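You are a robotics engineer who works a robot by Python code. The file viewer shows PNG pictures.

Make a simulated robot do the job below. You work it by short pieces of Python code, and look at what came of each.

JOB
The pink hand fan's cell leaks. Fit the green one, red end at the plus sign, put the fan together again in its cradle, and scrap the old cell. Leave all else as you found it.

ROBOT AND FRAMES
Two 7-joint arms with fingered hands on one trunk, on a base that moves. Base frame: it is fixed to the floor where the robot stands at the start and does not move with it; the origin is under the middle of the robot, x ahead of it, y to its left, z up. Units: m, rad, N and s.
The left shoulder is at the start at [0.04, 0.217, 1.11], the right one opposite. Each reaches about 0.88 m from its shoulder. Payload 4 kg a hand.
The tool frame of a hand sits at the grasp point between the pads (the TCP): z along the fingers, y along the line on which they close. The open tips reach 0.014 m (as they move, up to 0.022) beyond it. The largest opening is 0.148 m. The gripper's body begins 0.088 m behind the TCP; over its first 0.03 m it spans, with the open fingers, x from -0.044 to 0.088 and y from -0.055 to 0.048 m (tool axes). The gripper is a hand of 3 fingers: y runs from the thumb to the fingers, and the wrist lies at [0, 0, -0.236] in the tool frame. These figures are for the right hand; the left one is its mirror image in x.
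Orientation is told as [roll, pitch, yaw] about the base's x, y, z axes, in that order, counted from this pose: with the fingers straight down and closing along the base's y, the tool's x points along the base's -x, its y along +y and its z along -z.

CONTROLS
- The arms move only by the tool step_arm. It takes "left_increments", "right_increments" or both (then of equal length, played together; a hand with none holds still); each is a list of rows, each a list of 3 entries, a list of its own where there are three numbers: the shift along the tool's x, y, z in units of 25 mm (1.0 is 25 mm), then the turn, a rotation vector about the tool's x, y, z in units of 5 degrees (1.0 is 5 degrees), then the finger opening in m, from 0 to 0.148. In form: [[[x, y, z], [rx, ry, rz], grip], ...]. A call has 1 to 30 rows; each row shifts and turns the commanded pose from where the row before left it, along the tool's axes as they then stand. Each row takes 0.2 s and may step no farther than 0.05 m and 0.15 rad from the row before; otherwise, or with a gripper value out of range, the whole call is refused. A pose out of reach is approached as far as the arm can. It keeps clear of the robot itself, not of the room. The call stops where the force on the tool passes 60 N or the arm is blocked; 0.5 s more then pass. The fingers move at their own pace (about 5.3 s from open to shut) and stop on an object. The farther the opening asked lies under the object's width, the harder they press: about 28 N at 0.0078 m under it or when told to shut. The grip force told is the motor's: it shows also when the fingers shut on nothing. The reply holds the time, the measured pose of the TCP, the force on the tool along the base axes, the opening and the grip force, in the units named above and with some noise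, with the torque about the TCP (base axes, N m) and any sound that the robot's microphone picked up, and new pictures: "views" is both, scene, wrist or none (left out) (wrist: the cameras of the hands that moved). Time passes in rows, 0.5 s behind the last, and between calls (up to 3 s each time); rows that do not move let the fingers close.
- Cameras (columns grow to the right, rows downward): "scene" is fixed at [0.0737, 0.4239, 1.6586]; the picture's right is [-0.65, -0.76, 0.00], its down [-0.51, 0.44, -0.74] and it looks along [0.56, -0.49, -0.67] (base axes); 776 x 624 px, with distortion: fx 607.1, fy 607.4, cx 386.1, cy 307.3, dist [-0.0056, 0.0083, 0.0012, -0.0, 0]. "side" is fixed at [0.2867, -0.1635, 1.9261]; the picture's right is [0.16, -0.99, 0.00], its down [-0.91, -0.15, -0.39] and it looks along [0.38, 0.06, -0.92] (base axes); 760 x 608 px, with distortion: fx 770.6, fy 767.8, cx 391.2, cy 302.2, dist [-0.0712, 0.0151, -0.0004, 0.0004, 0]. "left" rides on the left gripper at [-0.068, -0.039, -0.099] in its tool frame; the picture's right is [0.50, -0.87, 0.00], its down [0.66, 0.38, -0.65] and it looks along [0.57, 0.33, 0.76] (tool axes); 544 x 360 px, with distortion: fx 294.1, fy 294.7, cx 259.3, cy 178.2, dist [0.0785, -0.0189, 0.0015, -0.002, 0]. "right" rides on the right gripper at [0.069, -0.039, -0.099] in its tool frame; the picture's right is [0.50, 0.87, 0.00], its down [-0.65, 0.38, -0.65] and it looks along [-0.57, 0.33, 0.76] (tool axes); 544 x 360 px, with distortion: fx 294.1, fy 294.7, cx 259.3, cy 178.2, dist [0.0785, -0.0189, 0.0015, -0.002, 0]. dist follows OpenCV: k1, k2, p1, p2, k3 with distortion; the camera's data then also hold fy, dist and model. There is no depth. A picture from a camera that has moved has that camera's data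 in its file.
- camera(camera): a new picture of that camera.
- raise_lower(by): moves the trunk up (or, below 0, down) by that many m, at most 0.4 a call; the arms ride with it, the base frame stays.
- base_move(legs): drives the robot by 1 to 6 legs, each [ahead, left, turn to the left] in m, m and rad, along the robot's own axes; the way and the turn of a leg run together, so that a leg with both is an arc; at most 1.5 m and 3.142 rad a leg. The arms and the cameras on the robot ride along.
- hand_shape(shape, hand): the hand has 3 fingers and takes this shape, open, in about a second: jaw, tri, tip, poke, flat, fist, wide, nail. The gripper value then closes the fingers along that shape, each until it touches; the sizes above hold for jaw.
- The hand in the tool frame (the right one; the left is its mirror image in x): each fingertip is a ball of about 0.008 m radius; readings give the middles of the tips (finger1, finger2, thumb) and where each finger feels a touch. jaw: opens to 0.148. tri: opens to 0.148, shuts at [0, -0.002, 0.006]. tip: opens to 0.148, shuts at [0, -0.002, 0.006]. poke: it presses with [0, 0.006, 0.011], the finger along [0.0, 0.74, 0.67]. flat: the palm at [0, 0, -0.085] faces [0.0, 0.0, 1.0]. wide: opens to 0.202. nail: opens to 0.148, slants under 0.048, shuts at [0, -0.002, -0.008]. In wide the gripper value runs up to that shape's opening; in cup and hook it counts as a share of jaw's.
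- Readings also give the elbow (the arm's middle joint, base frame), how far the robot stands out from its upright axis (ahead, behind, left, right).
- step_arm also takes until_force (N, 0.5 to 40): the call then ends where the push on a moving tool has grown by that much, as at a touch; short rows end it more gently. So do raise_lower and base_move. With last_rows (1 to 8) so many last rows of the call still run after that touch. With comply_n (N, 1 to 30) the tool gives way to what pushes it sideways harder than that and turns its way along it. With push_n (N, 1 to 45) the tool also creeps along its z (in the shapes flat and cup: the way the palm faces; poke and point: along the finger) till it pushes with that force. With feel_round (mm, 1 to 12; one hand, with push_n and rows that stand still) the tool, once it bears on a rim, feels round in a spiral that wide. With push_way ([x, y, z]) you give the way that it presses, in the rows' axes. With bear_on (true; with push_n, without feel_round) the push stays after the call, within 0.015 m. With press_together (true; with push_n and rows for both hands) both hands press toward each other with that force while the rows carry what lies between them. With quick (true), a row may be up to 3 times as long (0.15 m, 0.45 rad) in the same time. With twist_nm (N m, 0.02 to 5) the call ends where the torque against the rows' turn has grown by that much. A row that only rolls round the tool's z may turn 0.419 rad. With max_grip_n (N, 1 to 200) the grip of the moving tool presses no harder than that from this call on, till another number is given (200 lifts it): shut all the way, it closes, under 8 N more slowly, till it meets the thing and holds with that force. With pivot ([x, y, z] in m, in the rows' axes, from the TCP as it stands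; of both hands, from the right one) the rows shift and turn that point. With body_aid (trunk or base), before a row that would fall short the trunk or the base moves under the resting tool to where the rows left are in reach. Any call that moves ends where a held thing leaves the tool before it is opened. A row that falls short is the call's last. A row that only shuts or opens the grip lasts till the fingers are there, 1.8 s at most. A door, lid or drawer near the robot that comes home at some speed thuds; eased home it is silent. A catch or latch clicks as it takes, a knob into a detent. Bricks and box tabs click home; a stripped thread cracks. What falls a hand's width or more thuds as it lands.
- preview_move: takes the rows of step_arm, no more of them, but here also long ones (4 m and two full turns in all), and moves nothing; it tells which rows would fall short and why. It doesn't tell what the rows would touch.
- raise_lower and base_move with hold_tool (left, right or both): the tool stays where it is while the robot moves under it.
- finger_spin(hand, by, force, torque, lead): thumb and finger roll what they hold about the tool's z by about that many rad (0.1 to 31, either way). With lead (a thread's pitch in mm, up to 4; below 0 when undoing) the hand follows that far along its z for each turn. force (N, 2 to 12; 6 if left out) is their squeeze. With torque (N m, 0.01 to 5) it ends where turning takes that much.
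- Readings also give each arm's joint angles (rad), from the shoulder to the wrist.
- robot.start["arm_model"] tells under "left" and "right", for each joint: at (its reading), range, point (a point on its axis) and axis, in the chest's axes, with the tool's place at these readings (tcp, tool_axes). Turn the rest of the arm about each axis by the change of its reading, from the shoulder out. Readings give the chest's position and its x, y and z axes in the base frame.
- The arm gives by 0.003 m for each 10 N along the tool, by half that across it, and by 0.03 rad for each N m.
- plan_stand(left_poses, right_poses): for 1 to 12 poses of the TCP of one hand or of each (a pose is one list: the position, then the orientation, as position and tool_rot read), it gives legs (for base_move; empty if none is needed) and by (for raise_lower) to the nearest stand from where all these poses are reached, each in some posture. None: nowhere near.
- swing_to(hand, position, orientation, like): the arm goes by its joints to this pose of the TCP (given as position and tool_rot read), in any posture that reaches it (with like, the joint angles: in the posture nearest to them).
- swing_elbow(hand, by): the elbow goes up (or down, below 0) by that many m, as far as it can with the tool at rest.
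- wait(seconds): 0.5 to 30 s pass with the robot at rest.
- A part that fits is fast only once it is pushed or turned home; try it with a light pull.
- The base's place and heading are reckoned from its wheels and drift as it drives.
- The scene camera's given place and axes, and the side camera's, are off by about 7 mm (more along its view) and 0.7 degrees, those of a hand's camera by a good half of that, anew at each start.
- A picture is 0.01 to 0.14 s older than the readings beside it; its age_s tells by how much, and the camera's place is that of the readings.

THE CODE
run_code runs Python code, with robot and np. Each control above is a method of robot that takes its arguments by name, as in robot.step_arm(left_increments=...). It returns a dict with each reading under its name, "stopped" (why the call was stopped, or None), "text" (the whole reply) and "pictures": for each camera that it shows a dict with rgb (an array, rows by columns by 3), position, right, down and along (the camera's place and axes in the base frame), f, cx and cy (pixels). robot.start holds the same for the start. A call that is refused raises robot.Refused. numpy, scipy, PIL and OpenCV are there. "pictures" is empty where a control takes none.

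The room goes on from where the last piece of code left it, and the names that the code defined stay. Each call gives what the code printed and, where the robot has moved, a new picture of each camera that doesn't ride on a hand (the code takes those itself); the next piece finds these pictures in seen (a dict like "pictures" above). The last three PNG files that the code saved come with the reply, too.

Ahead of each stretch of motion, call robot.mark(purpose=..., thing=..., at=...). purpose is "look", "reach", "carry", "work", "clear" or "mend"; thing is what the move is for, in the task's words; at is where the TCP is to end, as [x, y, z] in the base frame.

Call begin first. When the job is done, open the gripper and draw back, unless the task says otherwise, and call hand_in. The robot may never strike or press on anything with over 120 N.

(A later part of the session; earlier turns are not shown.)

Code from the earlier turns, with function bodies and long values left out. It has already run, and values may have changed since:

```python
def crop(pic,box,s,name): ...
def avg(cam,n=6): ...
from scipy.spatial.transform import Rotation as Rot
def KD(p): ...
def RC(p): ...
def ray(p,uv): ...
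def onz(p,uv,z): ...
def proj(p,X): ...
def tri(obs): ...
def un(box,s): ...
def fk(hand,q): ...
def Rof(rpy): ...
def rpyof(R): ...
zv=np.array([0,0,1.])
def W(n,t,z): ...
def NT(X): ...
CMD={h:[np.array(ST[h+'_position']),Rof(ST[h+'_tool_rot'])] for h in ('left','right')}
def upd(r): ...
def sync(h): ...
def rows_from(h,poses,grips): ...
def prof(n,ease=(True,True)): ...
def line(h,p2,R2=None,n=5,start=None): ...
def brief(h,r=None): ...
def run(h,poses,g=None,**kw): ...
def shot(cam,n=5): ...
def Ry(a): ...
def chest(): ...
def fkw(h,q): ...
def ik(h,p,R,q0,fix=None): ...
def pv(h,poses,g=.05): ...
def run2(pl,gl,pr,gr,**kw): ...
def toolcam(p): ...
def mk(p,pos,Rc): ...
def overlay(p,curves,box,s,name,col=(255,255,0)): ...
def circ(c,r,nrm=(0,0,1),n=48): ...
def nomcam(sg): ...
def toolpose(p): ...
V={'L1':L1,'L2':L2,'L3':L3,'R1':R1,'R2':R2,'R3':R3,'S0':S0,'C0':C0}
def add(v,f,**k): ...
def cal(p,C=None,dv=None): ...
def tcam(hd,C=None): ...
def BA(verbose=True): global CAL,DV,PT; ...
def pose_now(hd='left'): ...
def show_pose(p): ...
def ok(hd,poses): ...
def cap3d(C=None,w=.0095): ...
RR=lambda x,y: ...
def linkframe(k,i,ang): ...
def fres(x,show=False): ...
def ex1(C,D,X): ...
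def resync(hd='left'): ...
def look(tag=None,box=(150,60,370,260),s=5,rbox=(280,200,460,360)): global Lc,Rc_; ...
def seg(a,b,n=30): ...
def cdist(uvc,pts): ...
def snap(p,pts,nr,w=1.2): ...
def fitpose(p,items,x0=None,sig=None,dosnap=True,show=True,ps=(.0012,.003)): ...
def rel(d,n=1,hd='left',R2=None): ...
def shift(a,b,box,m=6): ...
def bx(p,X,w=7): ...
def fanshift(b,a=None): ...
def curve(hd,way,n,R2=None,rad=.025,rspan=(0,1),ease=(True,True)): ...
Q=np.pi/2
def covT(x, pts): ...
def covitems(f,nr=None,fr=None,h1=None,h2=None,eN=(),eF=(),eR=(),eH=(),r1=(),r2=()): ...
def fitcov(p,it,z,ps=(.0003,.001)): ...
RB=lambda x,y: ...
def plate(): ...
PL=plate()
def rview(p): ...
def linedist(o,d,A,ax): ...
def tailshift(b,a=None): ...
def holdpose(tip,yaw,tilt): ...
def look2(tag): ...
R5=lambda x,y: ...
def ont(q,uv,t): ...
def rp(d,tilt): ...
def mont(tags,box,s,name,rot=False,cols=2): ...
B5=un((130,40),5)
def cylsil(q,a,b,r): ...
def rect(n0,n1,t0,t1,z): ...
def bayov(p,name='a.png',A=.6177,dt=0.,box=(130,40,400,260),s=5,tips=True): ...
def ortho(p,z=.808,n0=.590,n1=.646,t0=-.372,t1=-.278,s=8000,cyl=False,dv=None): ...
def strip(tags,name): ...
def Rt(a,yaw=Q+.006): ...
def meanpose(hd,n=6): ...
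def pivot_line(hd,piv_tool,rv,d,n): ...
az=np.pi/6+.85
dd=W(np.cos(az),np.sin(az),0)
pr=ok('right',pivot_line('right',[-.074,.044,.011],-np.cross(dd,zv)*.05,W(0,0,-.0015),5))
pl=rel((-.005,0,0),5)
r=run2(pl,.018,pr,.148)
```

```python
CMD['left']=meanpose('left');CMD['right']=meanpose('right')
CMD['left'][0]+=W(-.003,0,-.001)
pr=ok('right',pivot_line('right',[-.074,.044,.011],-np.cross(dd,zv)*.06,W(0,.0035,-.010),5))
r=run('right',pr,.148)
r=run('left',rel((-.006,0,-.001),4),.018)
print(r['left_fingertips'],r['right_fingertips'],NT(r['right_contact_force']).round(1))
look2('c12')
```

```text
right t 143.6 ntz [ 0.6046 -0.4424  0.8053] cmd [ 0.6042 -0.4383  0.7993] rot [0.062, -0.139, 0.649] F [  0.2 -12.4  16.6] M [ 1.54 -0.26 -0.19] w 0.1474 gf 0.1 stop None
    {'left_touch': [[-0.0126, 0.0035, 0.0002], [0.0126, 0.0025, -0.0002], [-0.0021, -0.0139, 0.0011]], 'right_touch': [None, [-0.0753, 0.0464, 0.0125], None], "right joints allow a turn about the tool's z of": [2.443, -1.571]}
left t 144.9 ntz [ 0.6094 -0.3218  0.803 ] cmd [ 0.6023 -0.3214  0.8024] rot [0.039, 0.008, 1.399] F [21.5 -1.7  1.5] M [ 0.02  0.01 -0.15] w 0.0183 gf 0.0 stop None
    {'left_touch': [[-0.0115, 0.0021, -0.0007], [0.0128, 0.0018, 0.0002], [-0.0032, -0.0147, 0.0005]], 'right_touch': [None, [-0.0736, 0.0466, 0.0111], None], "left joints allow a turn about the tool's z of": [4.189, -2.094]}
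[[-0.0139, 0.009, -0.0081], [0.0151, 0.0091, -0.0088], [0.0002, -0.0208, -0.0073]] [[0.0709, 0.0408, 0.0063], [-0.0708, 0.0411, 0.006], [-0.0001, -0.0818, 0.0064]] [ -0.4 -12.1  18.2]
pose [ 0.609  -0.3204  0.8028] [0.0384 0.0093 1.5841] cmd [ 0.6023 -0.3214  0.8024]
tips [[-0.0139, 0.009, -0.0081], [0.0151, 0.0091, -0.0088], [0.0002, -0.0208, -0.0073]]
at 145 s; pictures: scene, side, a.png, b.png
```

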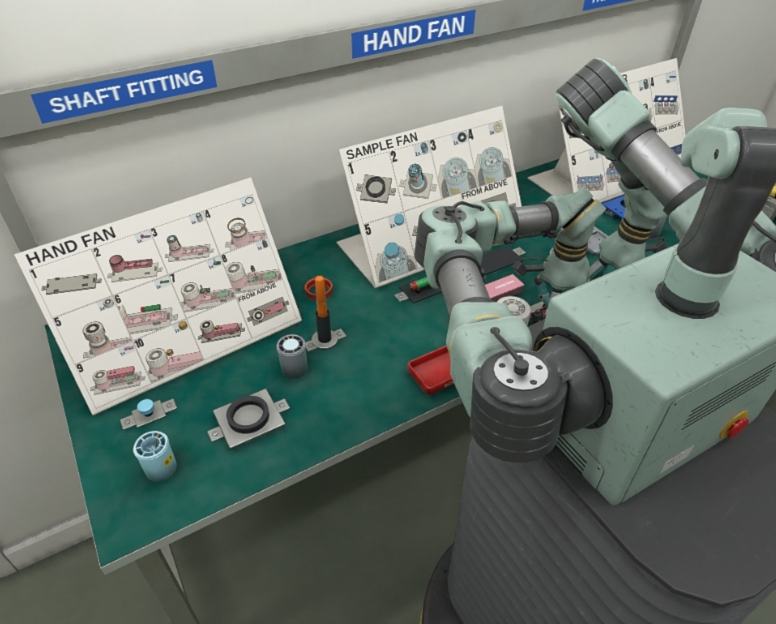

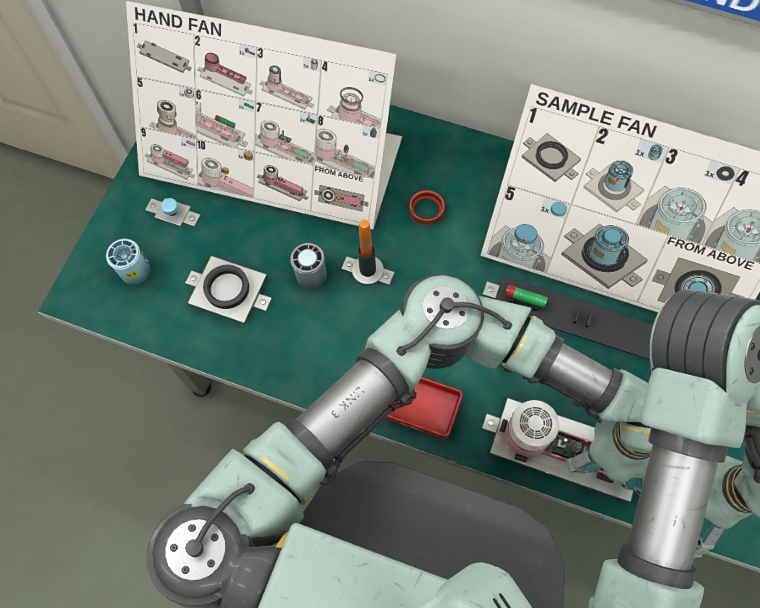

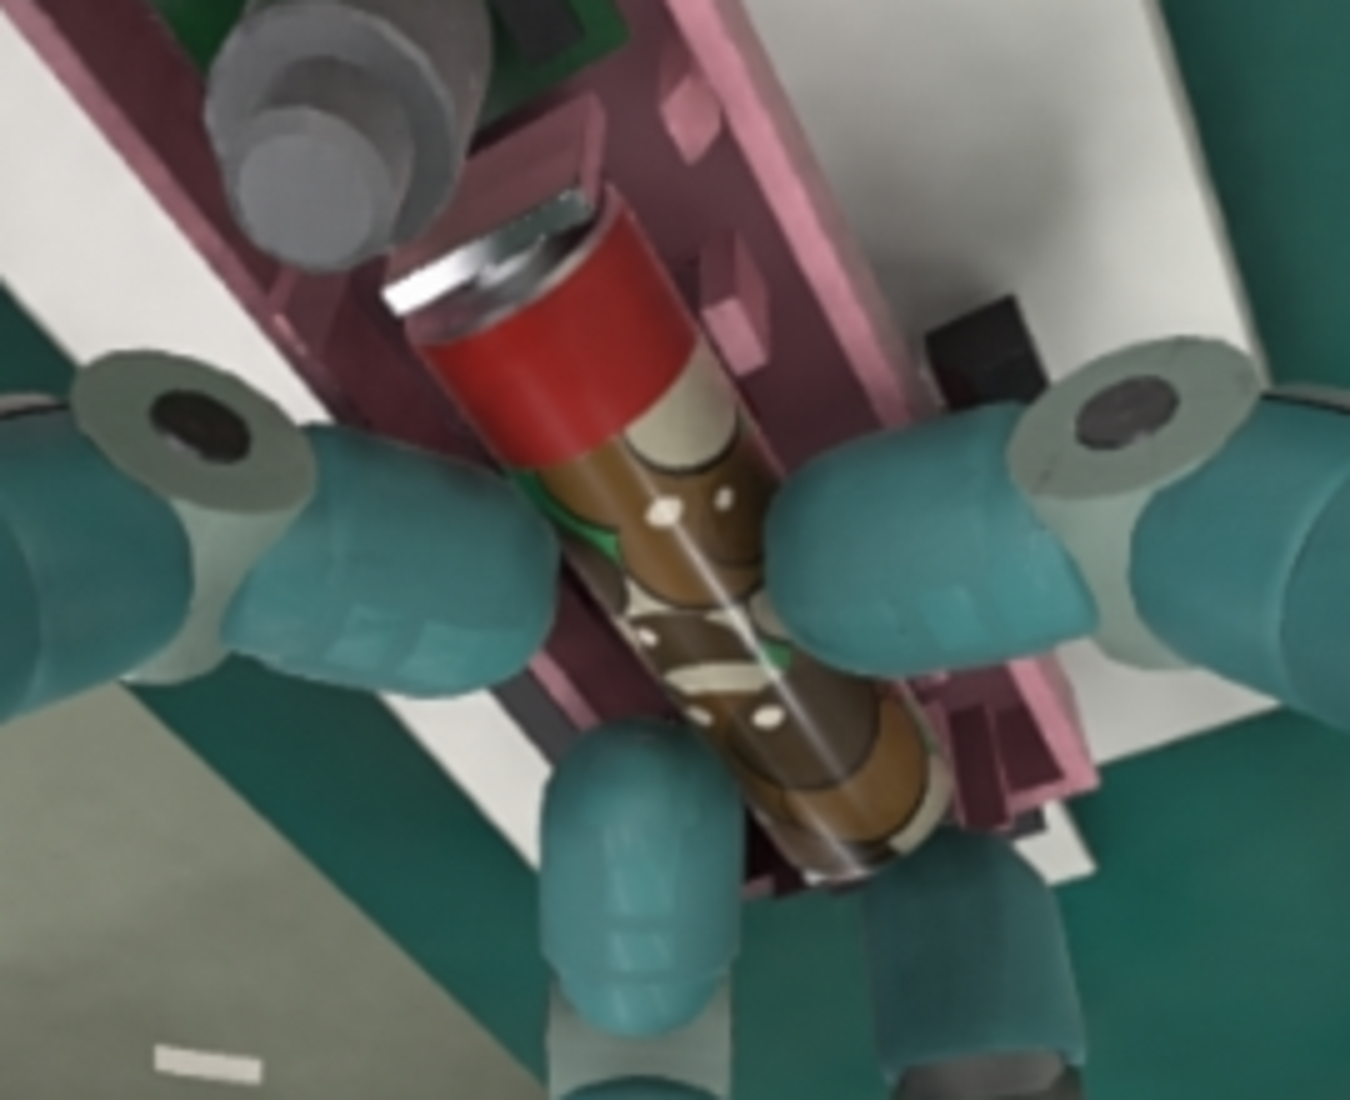

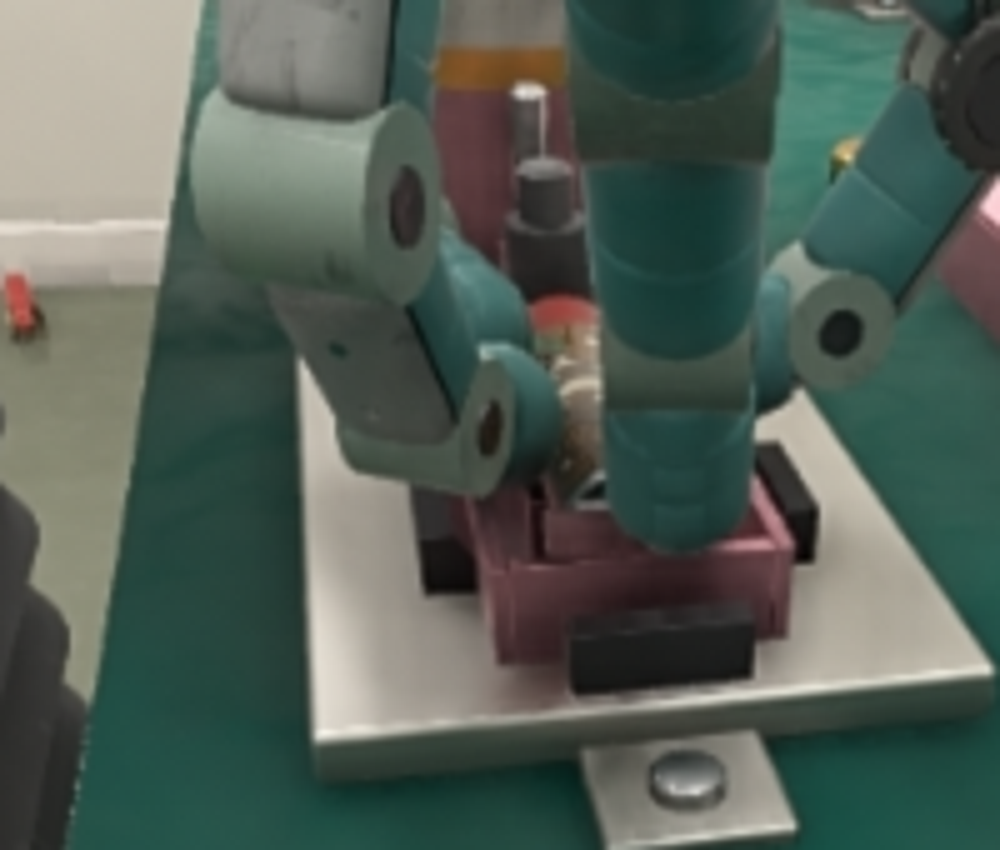

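```python
robot.mark(purpose='work',thing='old cell',at=list(W(.607,-.3215,.810)))
last=1.5
for i in range(3):
    r=run('left',rel((0,0,.0025),2),.018)
    print(r['left_fingertips'],NT(r['right_contact_force']).round(1))
    fz=r['left_contact_force'][2]
    if r.get('heard') or fz>last-1.0 or r['stopped']: break
    last=fz
look2('c13')
```

```text
left t 145.9 ntz [ 0.61   -0.3222  0.8038] cmd [ 0.6023 -0.3214  0.8049] rot [0.039, 0.008, 1.399] F [21.4 -0.4 -3.7] M [ 0.04  0.03 -0.12] w 0.0175 gf 0.1 stop None
    {'left_touch': [[-0.0126, 0.0016, 0.0006], [0.0127, 0.0016, -0.0001], [-0.0028, -0.0154, 0.0005]], 'right_touch': [None, [-0.0743, 0.046, 0.0113], None], "left joints allow a turn about the tool's z of": [4.189, -2.094]}
[[-0.0152, 0.0074, -0.0082], [0.0143, 0.0077, -0.0076], [0.0002, -0.0208, -0.0073]] [  0.6 -12.4  17.4]
left t 146.9 ntz [ 0.6108 -0.3215  0.8082] cmd [ 0.6023 -0.3214  0.8074] rot [0.036, 0.008, 1.398] F [20.2 -1.1  1. ] M [ 0.   -0.07 -0.11] w 0.0179 gf 0.0 stop None
    {'left_touch': [[-0.0143, 0.0015, -0.0002], [0.0145, 0.0006, -0.0001], [-0.0033, -0.0149, 0.0001]], 'right_touch': [None, [-0.0741, 0.0468, 0.012], None], "left joints allow a turn about the tool's z of": [4.189, -2.094]}
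[[-0.0162, 0.0074, -0.0067], [0.0165, 0.0073, -0.0077], [0.0002, -0.0208, -0.0073]] [  0.3 -14.2  19.5]
pose [ 0.6089 -0.3216  0.8105] [0.0379 0.009  1.5861] cmd [ 0.6023 -0.3214  0.8074]
tips [[-0.0162, 0.0074, -0.0067], [0.0165, 0.0073, -0.0077], [0.0002, -0.0208, -0.0073]]
at 147 s; pictures: scene, side, a.png, b.png
```

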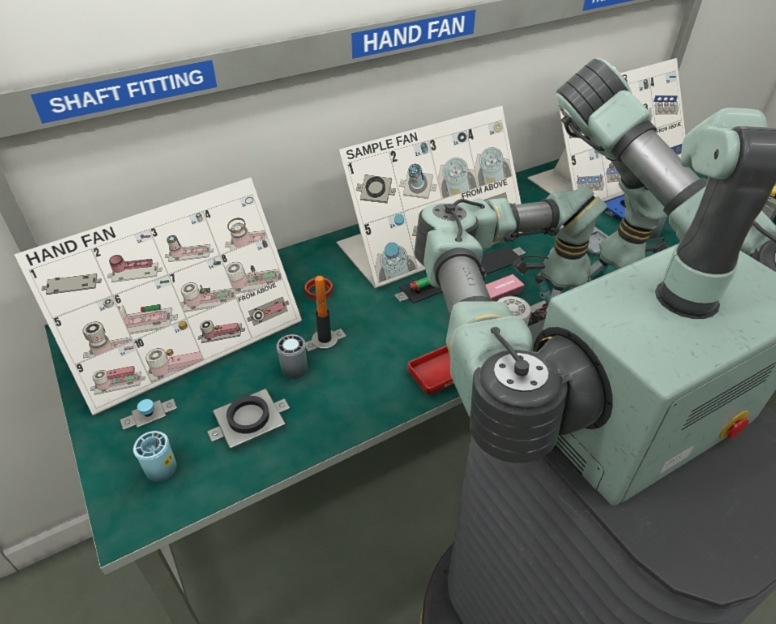

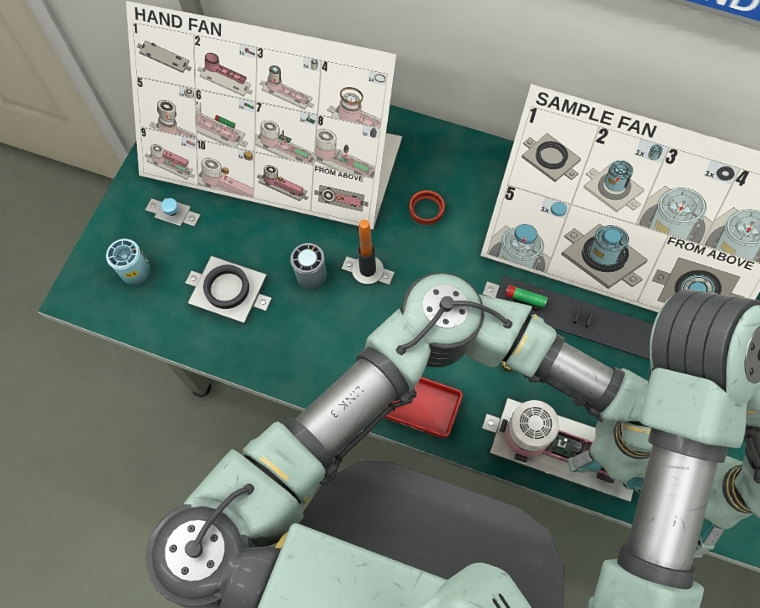

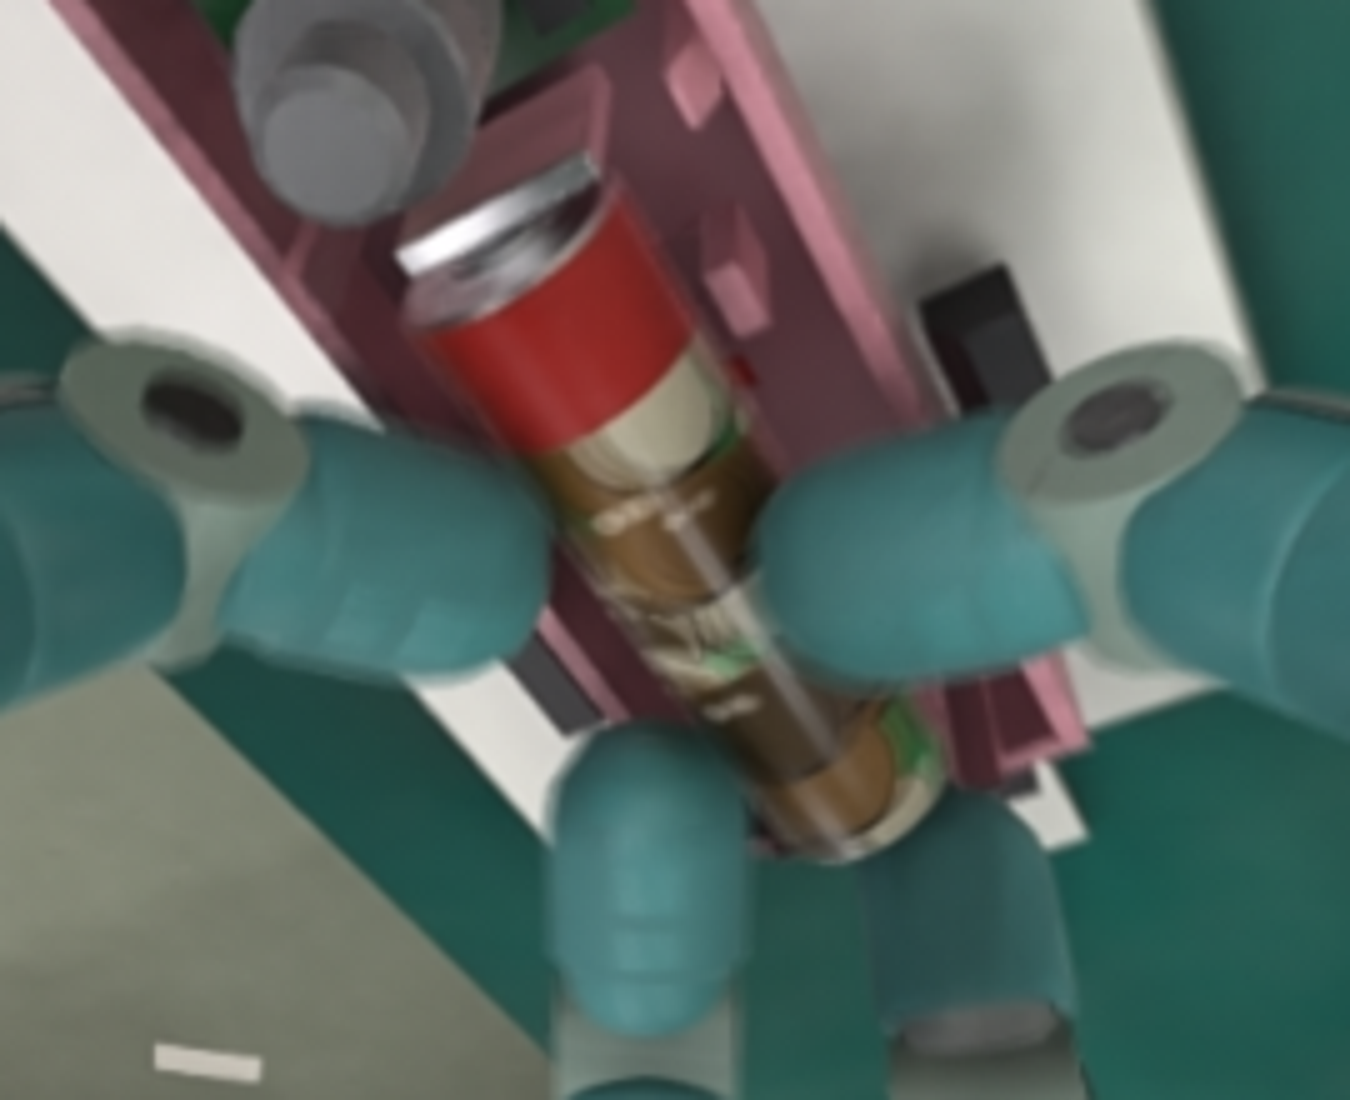

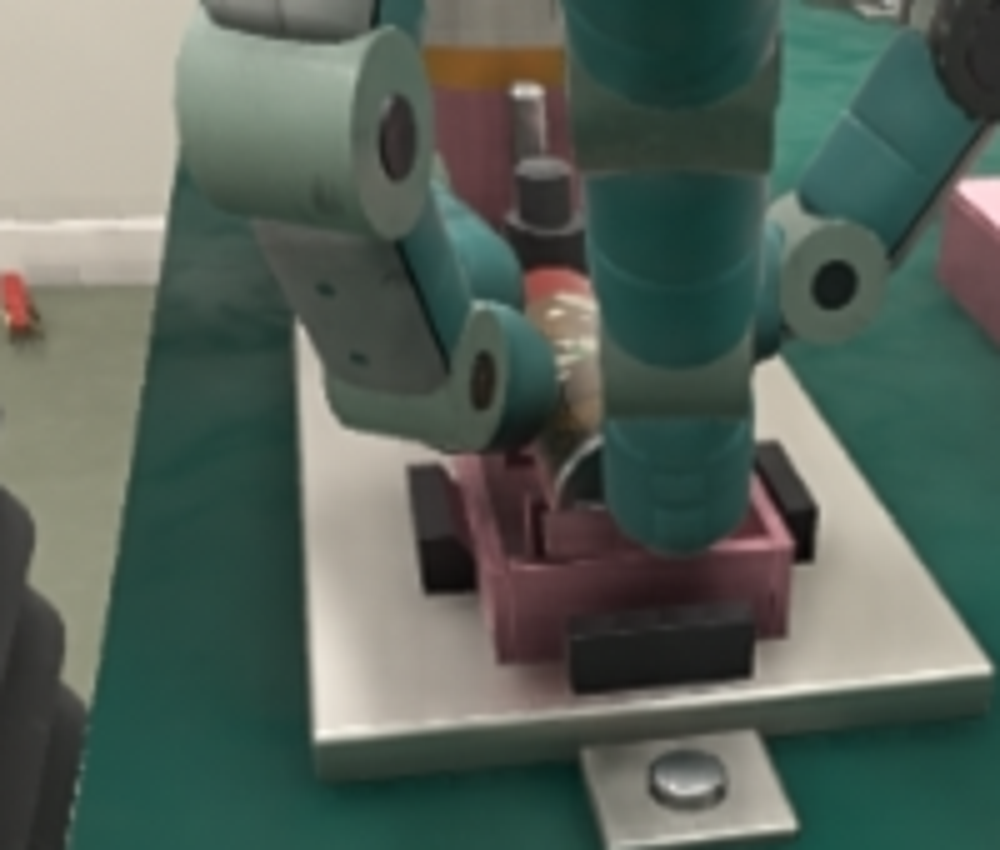

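```python
r=upd(robot.wait(seconds=.5));brief('left');brief('right');print(r['left_fingertips'],r.get('left_touch'),r.get('heard'))
look2('c14')
```

```text
left t 147.9 ntz [ 0.597  -0.3226  0.8089] cmd [ 0.6023 -0.3214  0.8074] rot [0.051, 0.007, 1.393] F [-2.  -0.7  5.6] M [ 0.   -0.13 -0.03] w 0.0168 gf 0.2 stop None
right t 147.9 ntz [ 0.6026 -0.4435  0.8051] cmd [ 0.6042 -0.4383  0.7993] rot [0.059, -0.139, 0.646] F [  1.1 -11.5  17. ] M [ 1.47 -0.29 -0.26] w 0.1462 gf 0.0 stop None
[[-0.0141, 0.0081, -0.0091], [0.0149, 0.0075, -0.0075], [0.0008, -0.011, -0.0133]] [None, None, [-0.0003, -0.0198, -0.0057]] None
pose [ 0.5974 -0.3215  0.8091] [0.047  0.0052 1.5825] cmd [ 0.6023 -0.3214  0.8074]
tips [[-0.0141, 0.0081, -0.0091], [0.0149, 0.0075, -0.0075], [0.0008, -0.011, -0.0133]]
at 148 s; pictures: scene, side, a.png, b.png
```

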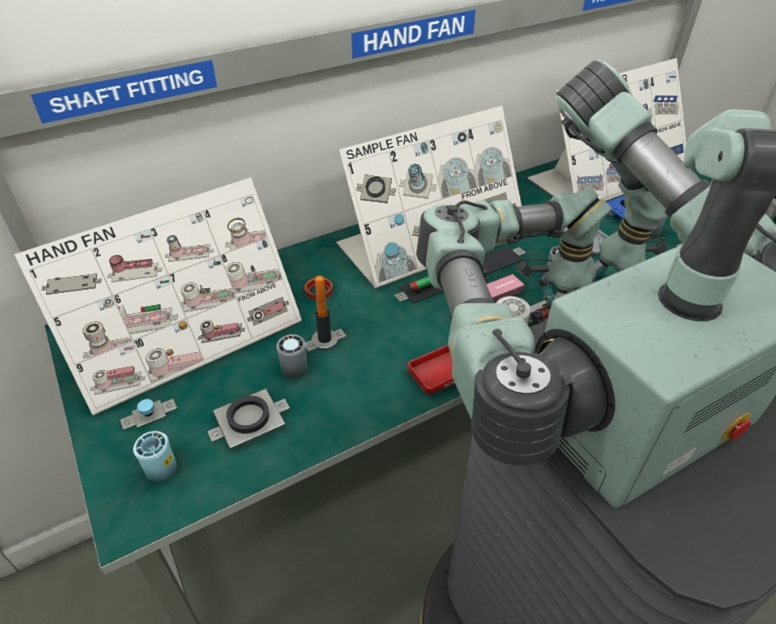

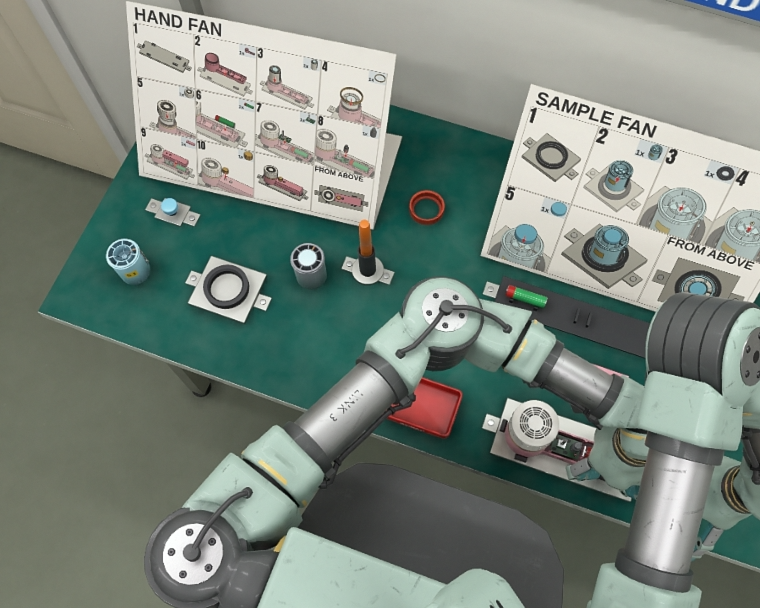

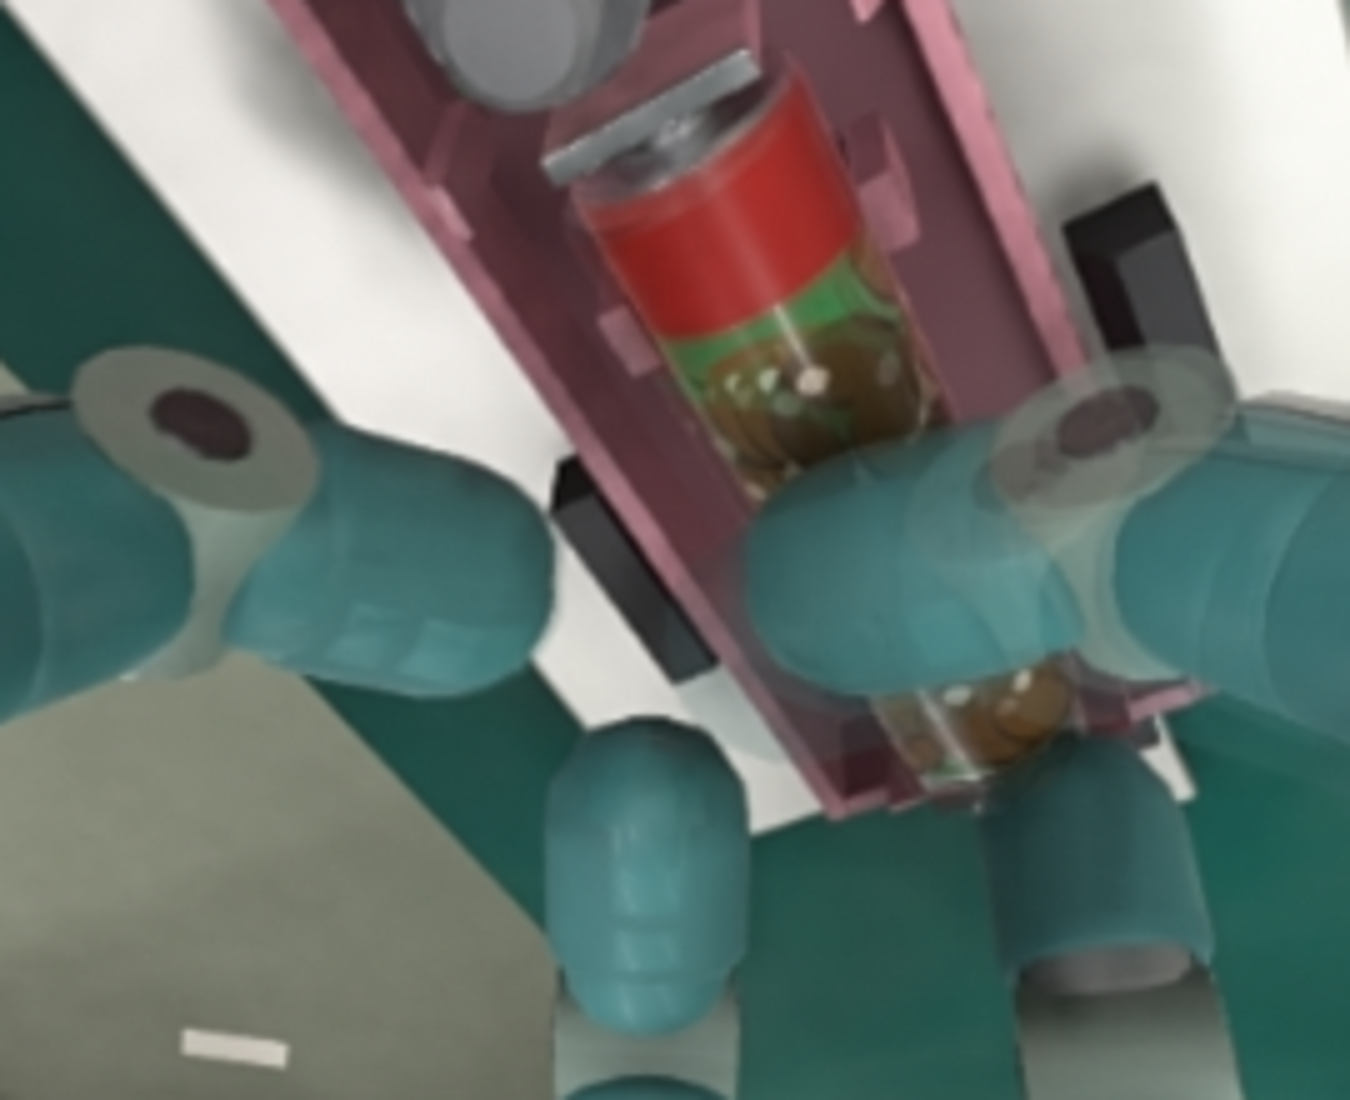

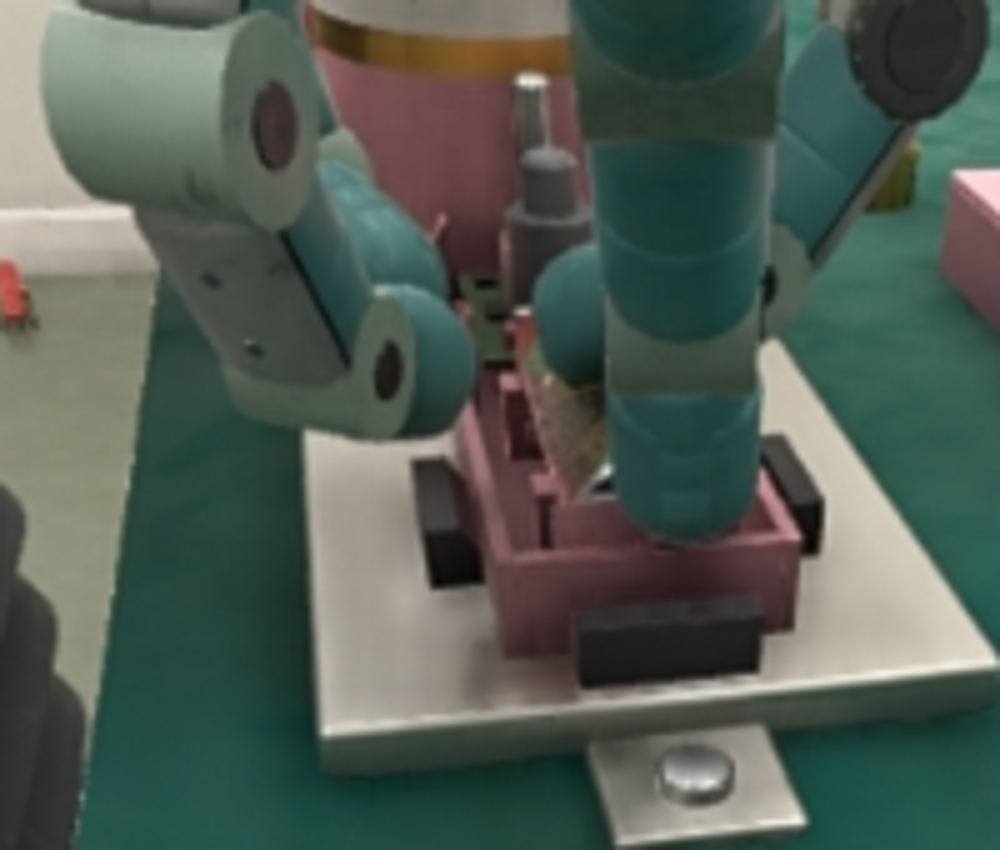

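```python
CMD['left']=meanpose('left');CMD['left'][0]+=W(0,0,-.0015)
print(NT(CMD['left'][0]),rpyof(CMD['left'][1]))
robot.mark(purpose='mend',thing='old cell',at=list(W(.6115,-.3215,.801)))
pl=ok('left',curve('left',[W(.600,-.3215,.816),W(.6115,-.3215,.817),W(.6115,-.3215,.811)],8,Rt(-.07),rad=.005,rspan=(.2,.9)))
pr=rel((0,-.0045,.006),8,'right')
r=run2(pl,.028,pr,.148)
print(r['left_fingertips'])
look2('c15')
```

```text
[ 0.5974 -0.3215  0.8076] [0.047  0.0052 1.3945]
left t 151.2 ntz [ 0.6135 -0.3209  0.8109] cmd [ 0.6115 -0.3215  0.811 ] rot [-0.065, 0.002, 1.385] F [ 0.1 -0.7 -1. ] M [-0.02 -0.01  0.  ] w 0.0274 gf 0.1 stop None
right t 151.2 ntz [ 0.6041 -0.4434  0.8065] cmd [ 0.6042 -0.4428  0.8053] rot [0.051, -0.116, 0.65] F [ 2.7 -3.   7.2] M [ 0.58 -0.07 -0.3 ] w 0.1472 gf 0.1 stop None
    {'right_touch': [None, [-0.0759, 0.0459, 0.0105], None], "left joints allow a turn about the tool's z of": [4.363, -2.094], "right joints allow a turn about the tool's z of": [2.094, -1.571]}
[[-0.018, 0.0107, -0.0072], [0.0191, 0.0117, -0.0082], [0.0, -0.022, -0.0085]]
pose [ 0.6136 -0.3209  0.8121] [-0.0653  0.002   1.5748] cmd [ 0.6115 -0.3215  0.811 ]
tips [[-0.018, 0.0107, -0.0072], [0.0191, 0.0117, -0.0082], [0.0, -0.022, -0.0085]]
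at 151 s; pictures: scene, side, a.png, b.png
```

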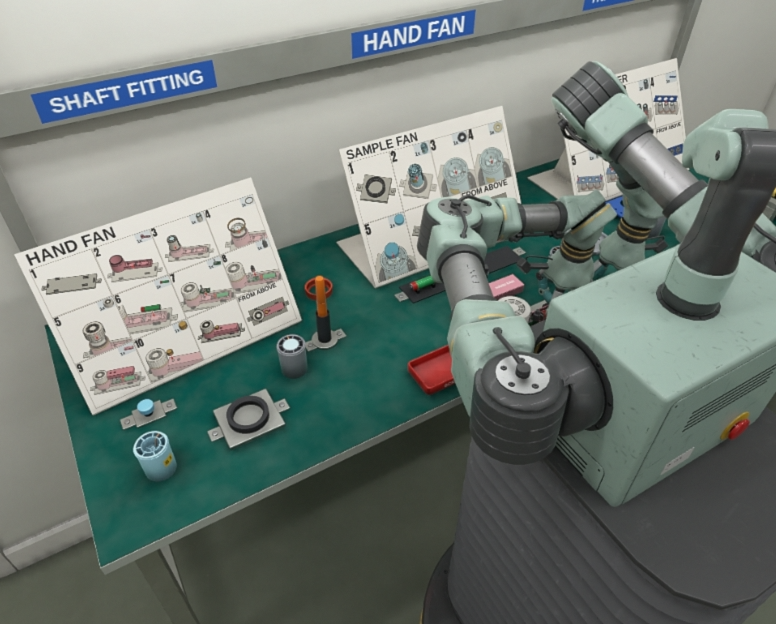

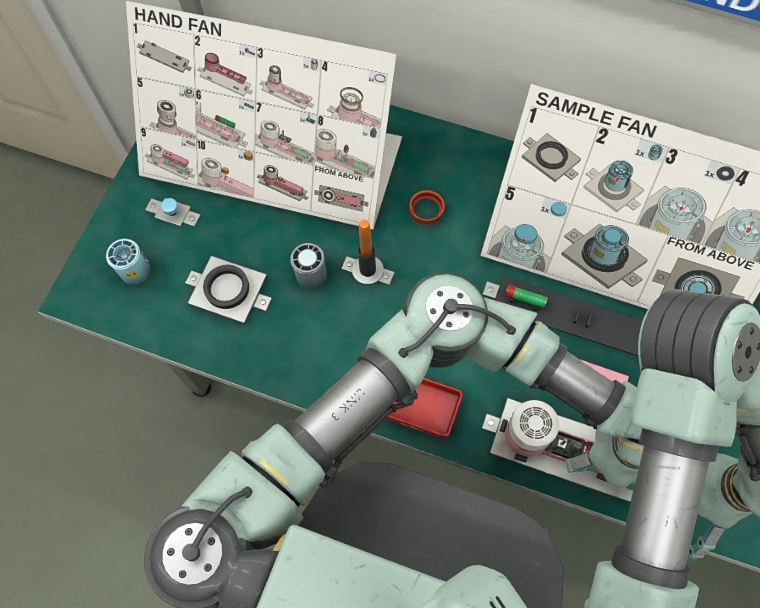

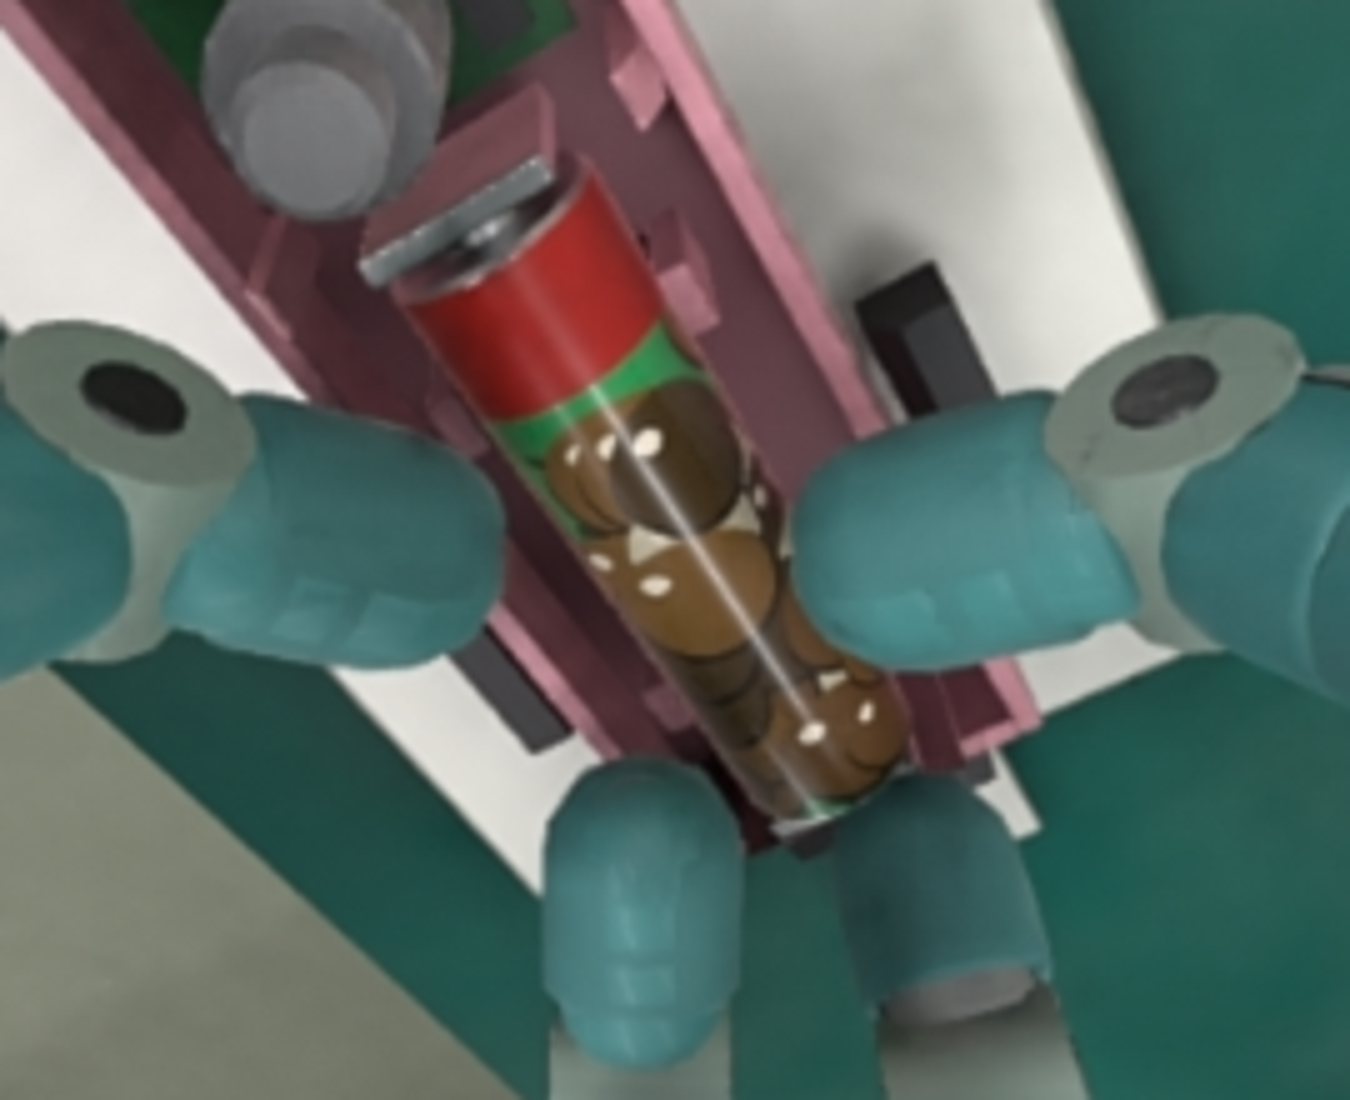

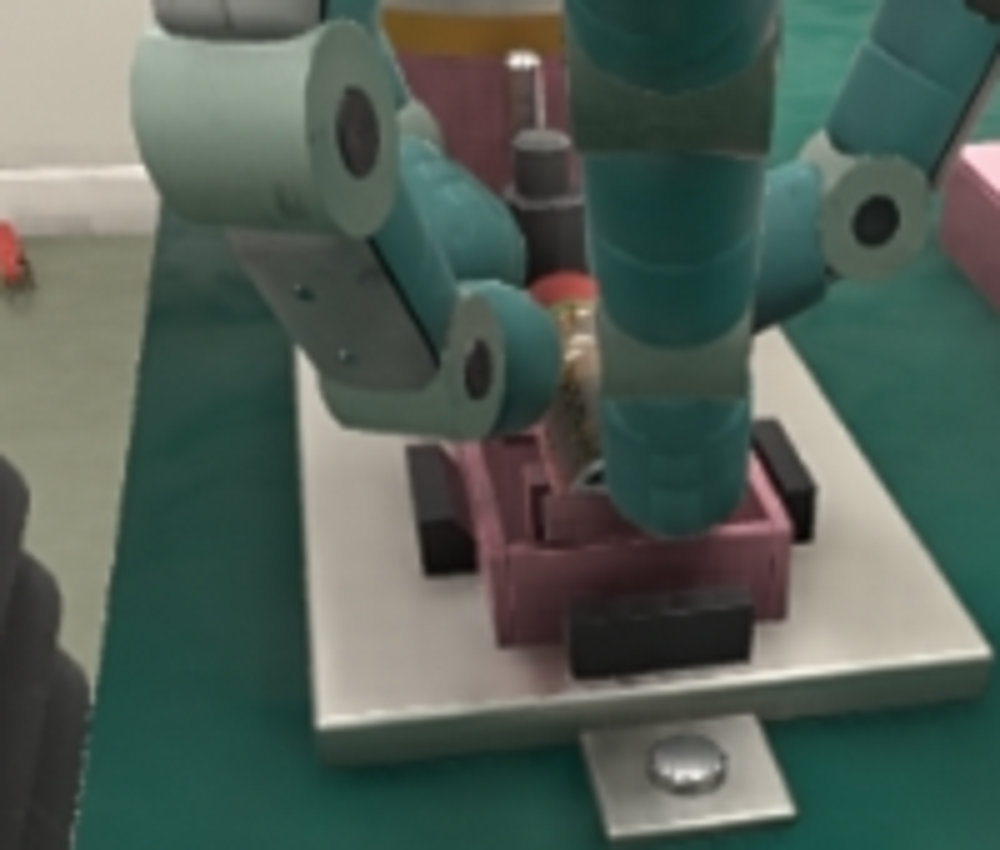

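```python
p=V['c15']
fitpose(p,[([PT['earR_f']],[B5(1040,828)]),(PL['F'],[B5(1048,20),B5(1090,130),B5(1150,290)]),(PL['N'],[B5(345,682),B5(450,800),B5(530,888)])])
bayov(p,A=.6172,dt=.0003)
```

```text
res px [-0.6  0.2  0.2  0.1 -0.1 -0.2  0.1  0.4]
vis pose [ 0.6136 -0.3202  0.811 ] [-0.0663  0.0005  1.571 ] dv [ 0.0003  0.0004 -0.0009 -0.0016  0.0023 -0.0032]
[ 0.6025 -0.3022  0.8175]
[ 0.6014 -0.3393  0.8184]
[ 0.635  -0.3202  0.821 ]
at 151 s; pictures: a.png
```

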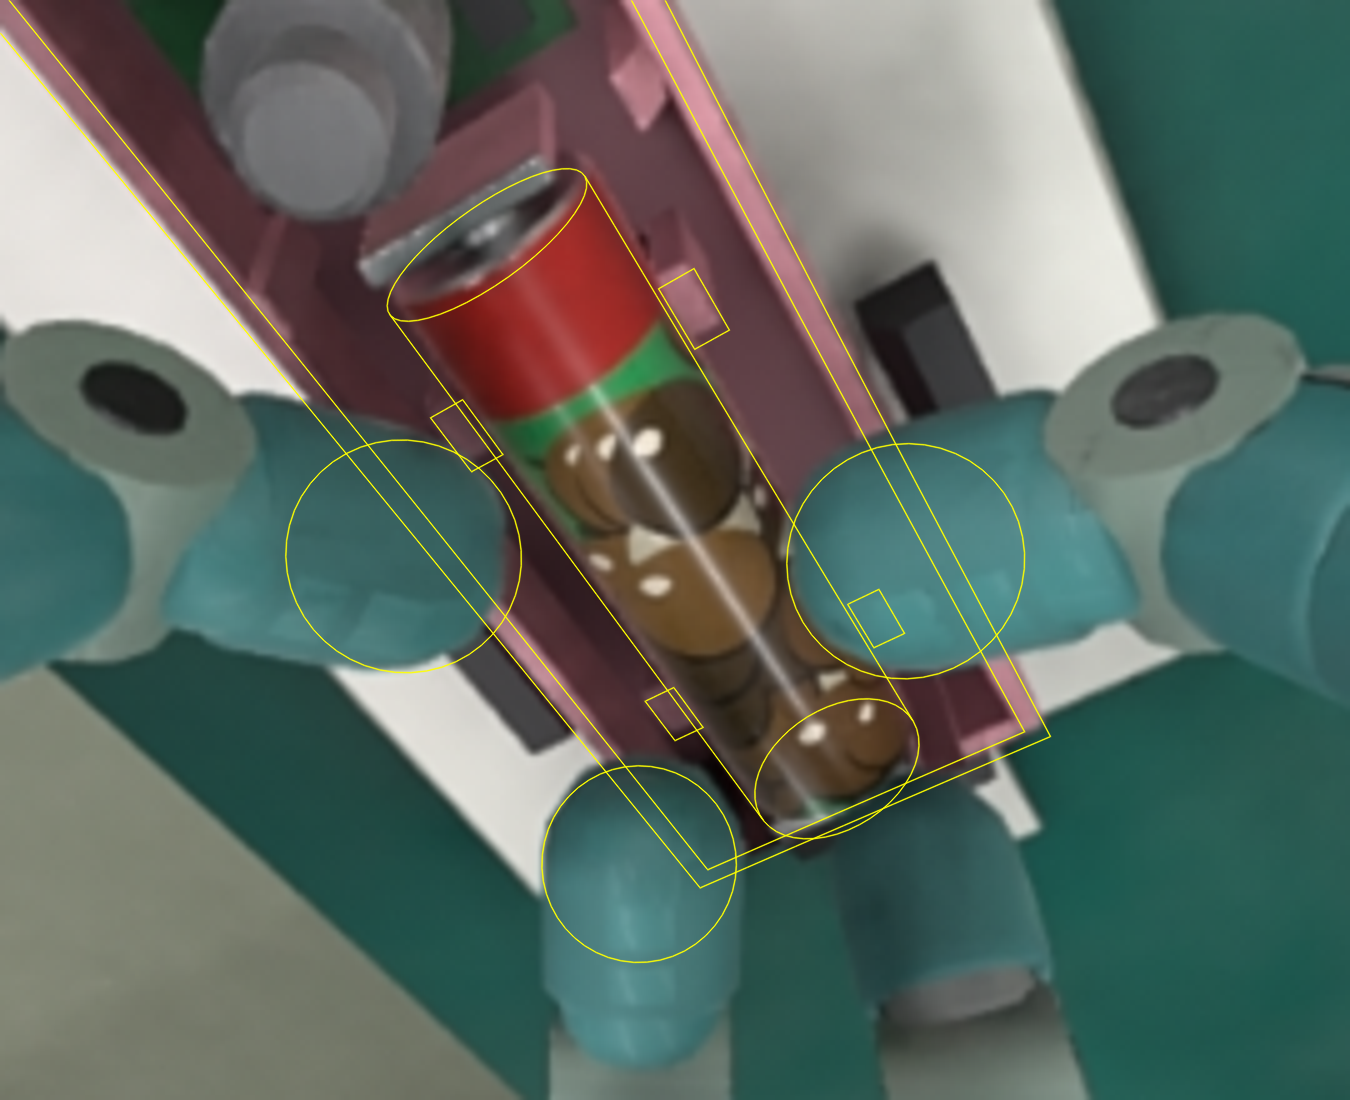

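```python
CMD['left'][0]=W(.6136,-.3204,.8112)
robot.mark(purpose='reach',thing='old cell',at=list(W(.6117,-.3206,.801)))
r=run('left',line('left',W(.6117,-.3206,.7965),None,4),.028)
print(r['left_fingertips'])
r=run('left',line('left',W(.6120,-.3206,.7958),None,4),.018,max_grip_n=10)
print(r['left_fingertips'])
look2('c16')
```

```text
left t 152.6 ntz [ 0.6105 -0.3227  0.801 ] cmd [ 0.6117 -0.3206  0.7965] rot [-0.065, 0.004, 1.385] F [0.5 0.7 9.2] M [ 0.04  0.11 -0.02] w 0.0284 gf 0.1 stop None
    {'left_touch': [[-0.0165, 0.0115, -0.0016], [0.0149, 0.0113, -0.0017], None], 'right_touch': [None, [-0.0754, 0.0457, 0.0109], None], "left joints allow a turn about the tool's z of": [4.363, -2.094]}
[[-0.0177, 0.0095, -0.0098], [0.0178, 0.01, -0.0102], [0.0, -0.022, -0.0085]]
left t 154.3 ntz [ 0.6114 -0.3226  0.7995] cmd [ 0.612  -0.3206  0.7958] rot [-0.072, 0.005, 1.386] F [1.5 0.4 6.9] M [ 0.02 -0.07  0.01] w 0.022 gf 9.7 stop None
    {'left_touch': [[-0.0104, 0.0032, -0.0033], [0.0105, 0.0031, -0.0028], [-0.0017, -0.0151, -0.0016]], 'right_touch': [None, [-0.0754, 0.0468, 0.0125], None], "left joints allow a turn about the tool's z of": [4.363, -2.094]}
[[-0.0128, 0.0088, -0.0114], [0.0139, 0.0093, -0.0108], [0.0001, -0.0201, -0.0076]]
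pose [ 0.611  -0.322   0.7989] [-0.0709  0.0027  1.5741] cmd [ 0.612  -0.3206  0.7958]
tips [[-0.0128, 0.0088, -0.0114], [0.0139, 0.0093, -0.0108], [0.0001, -0.0201, -0.0076]]
at 154 s; pictures: scene, side, a.png, b.png
```

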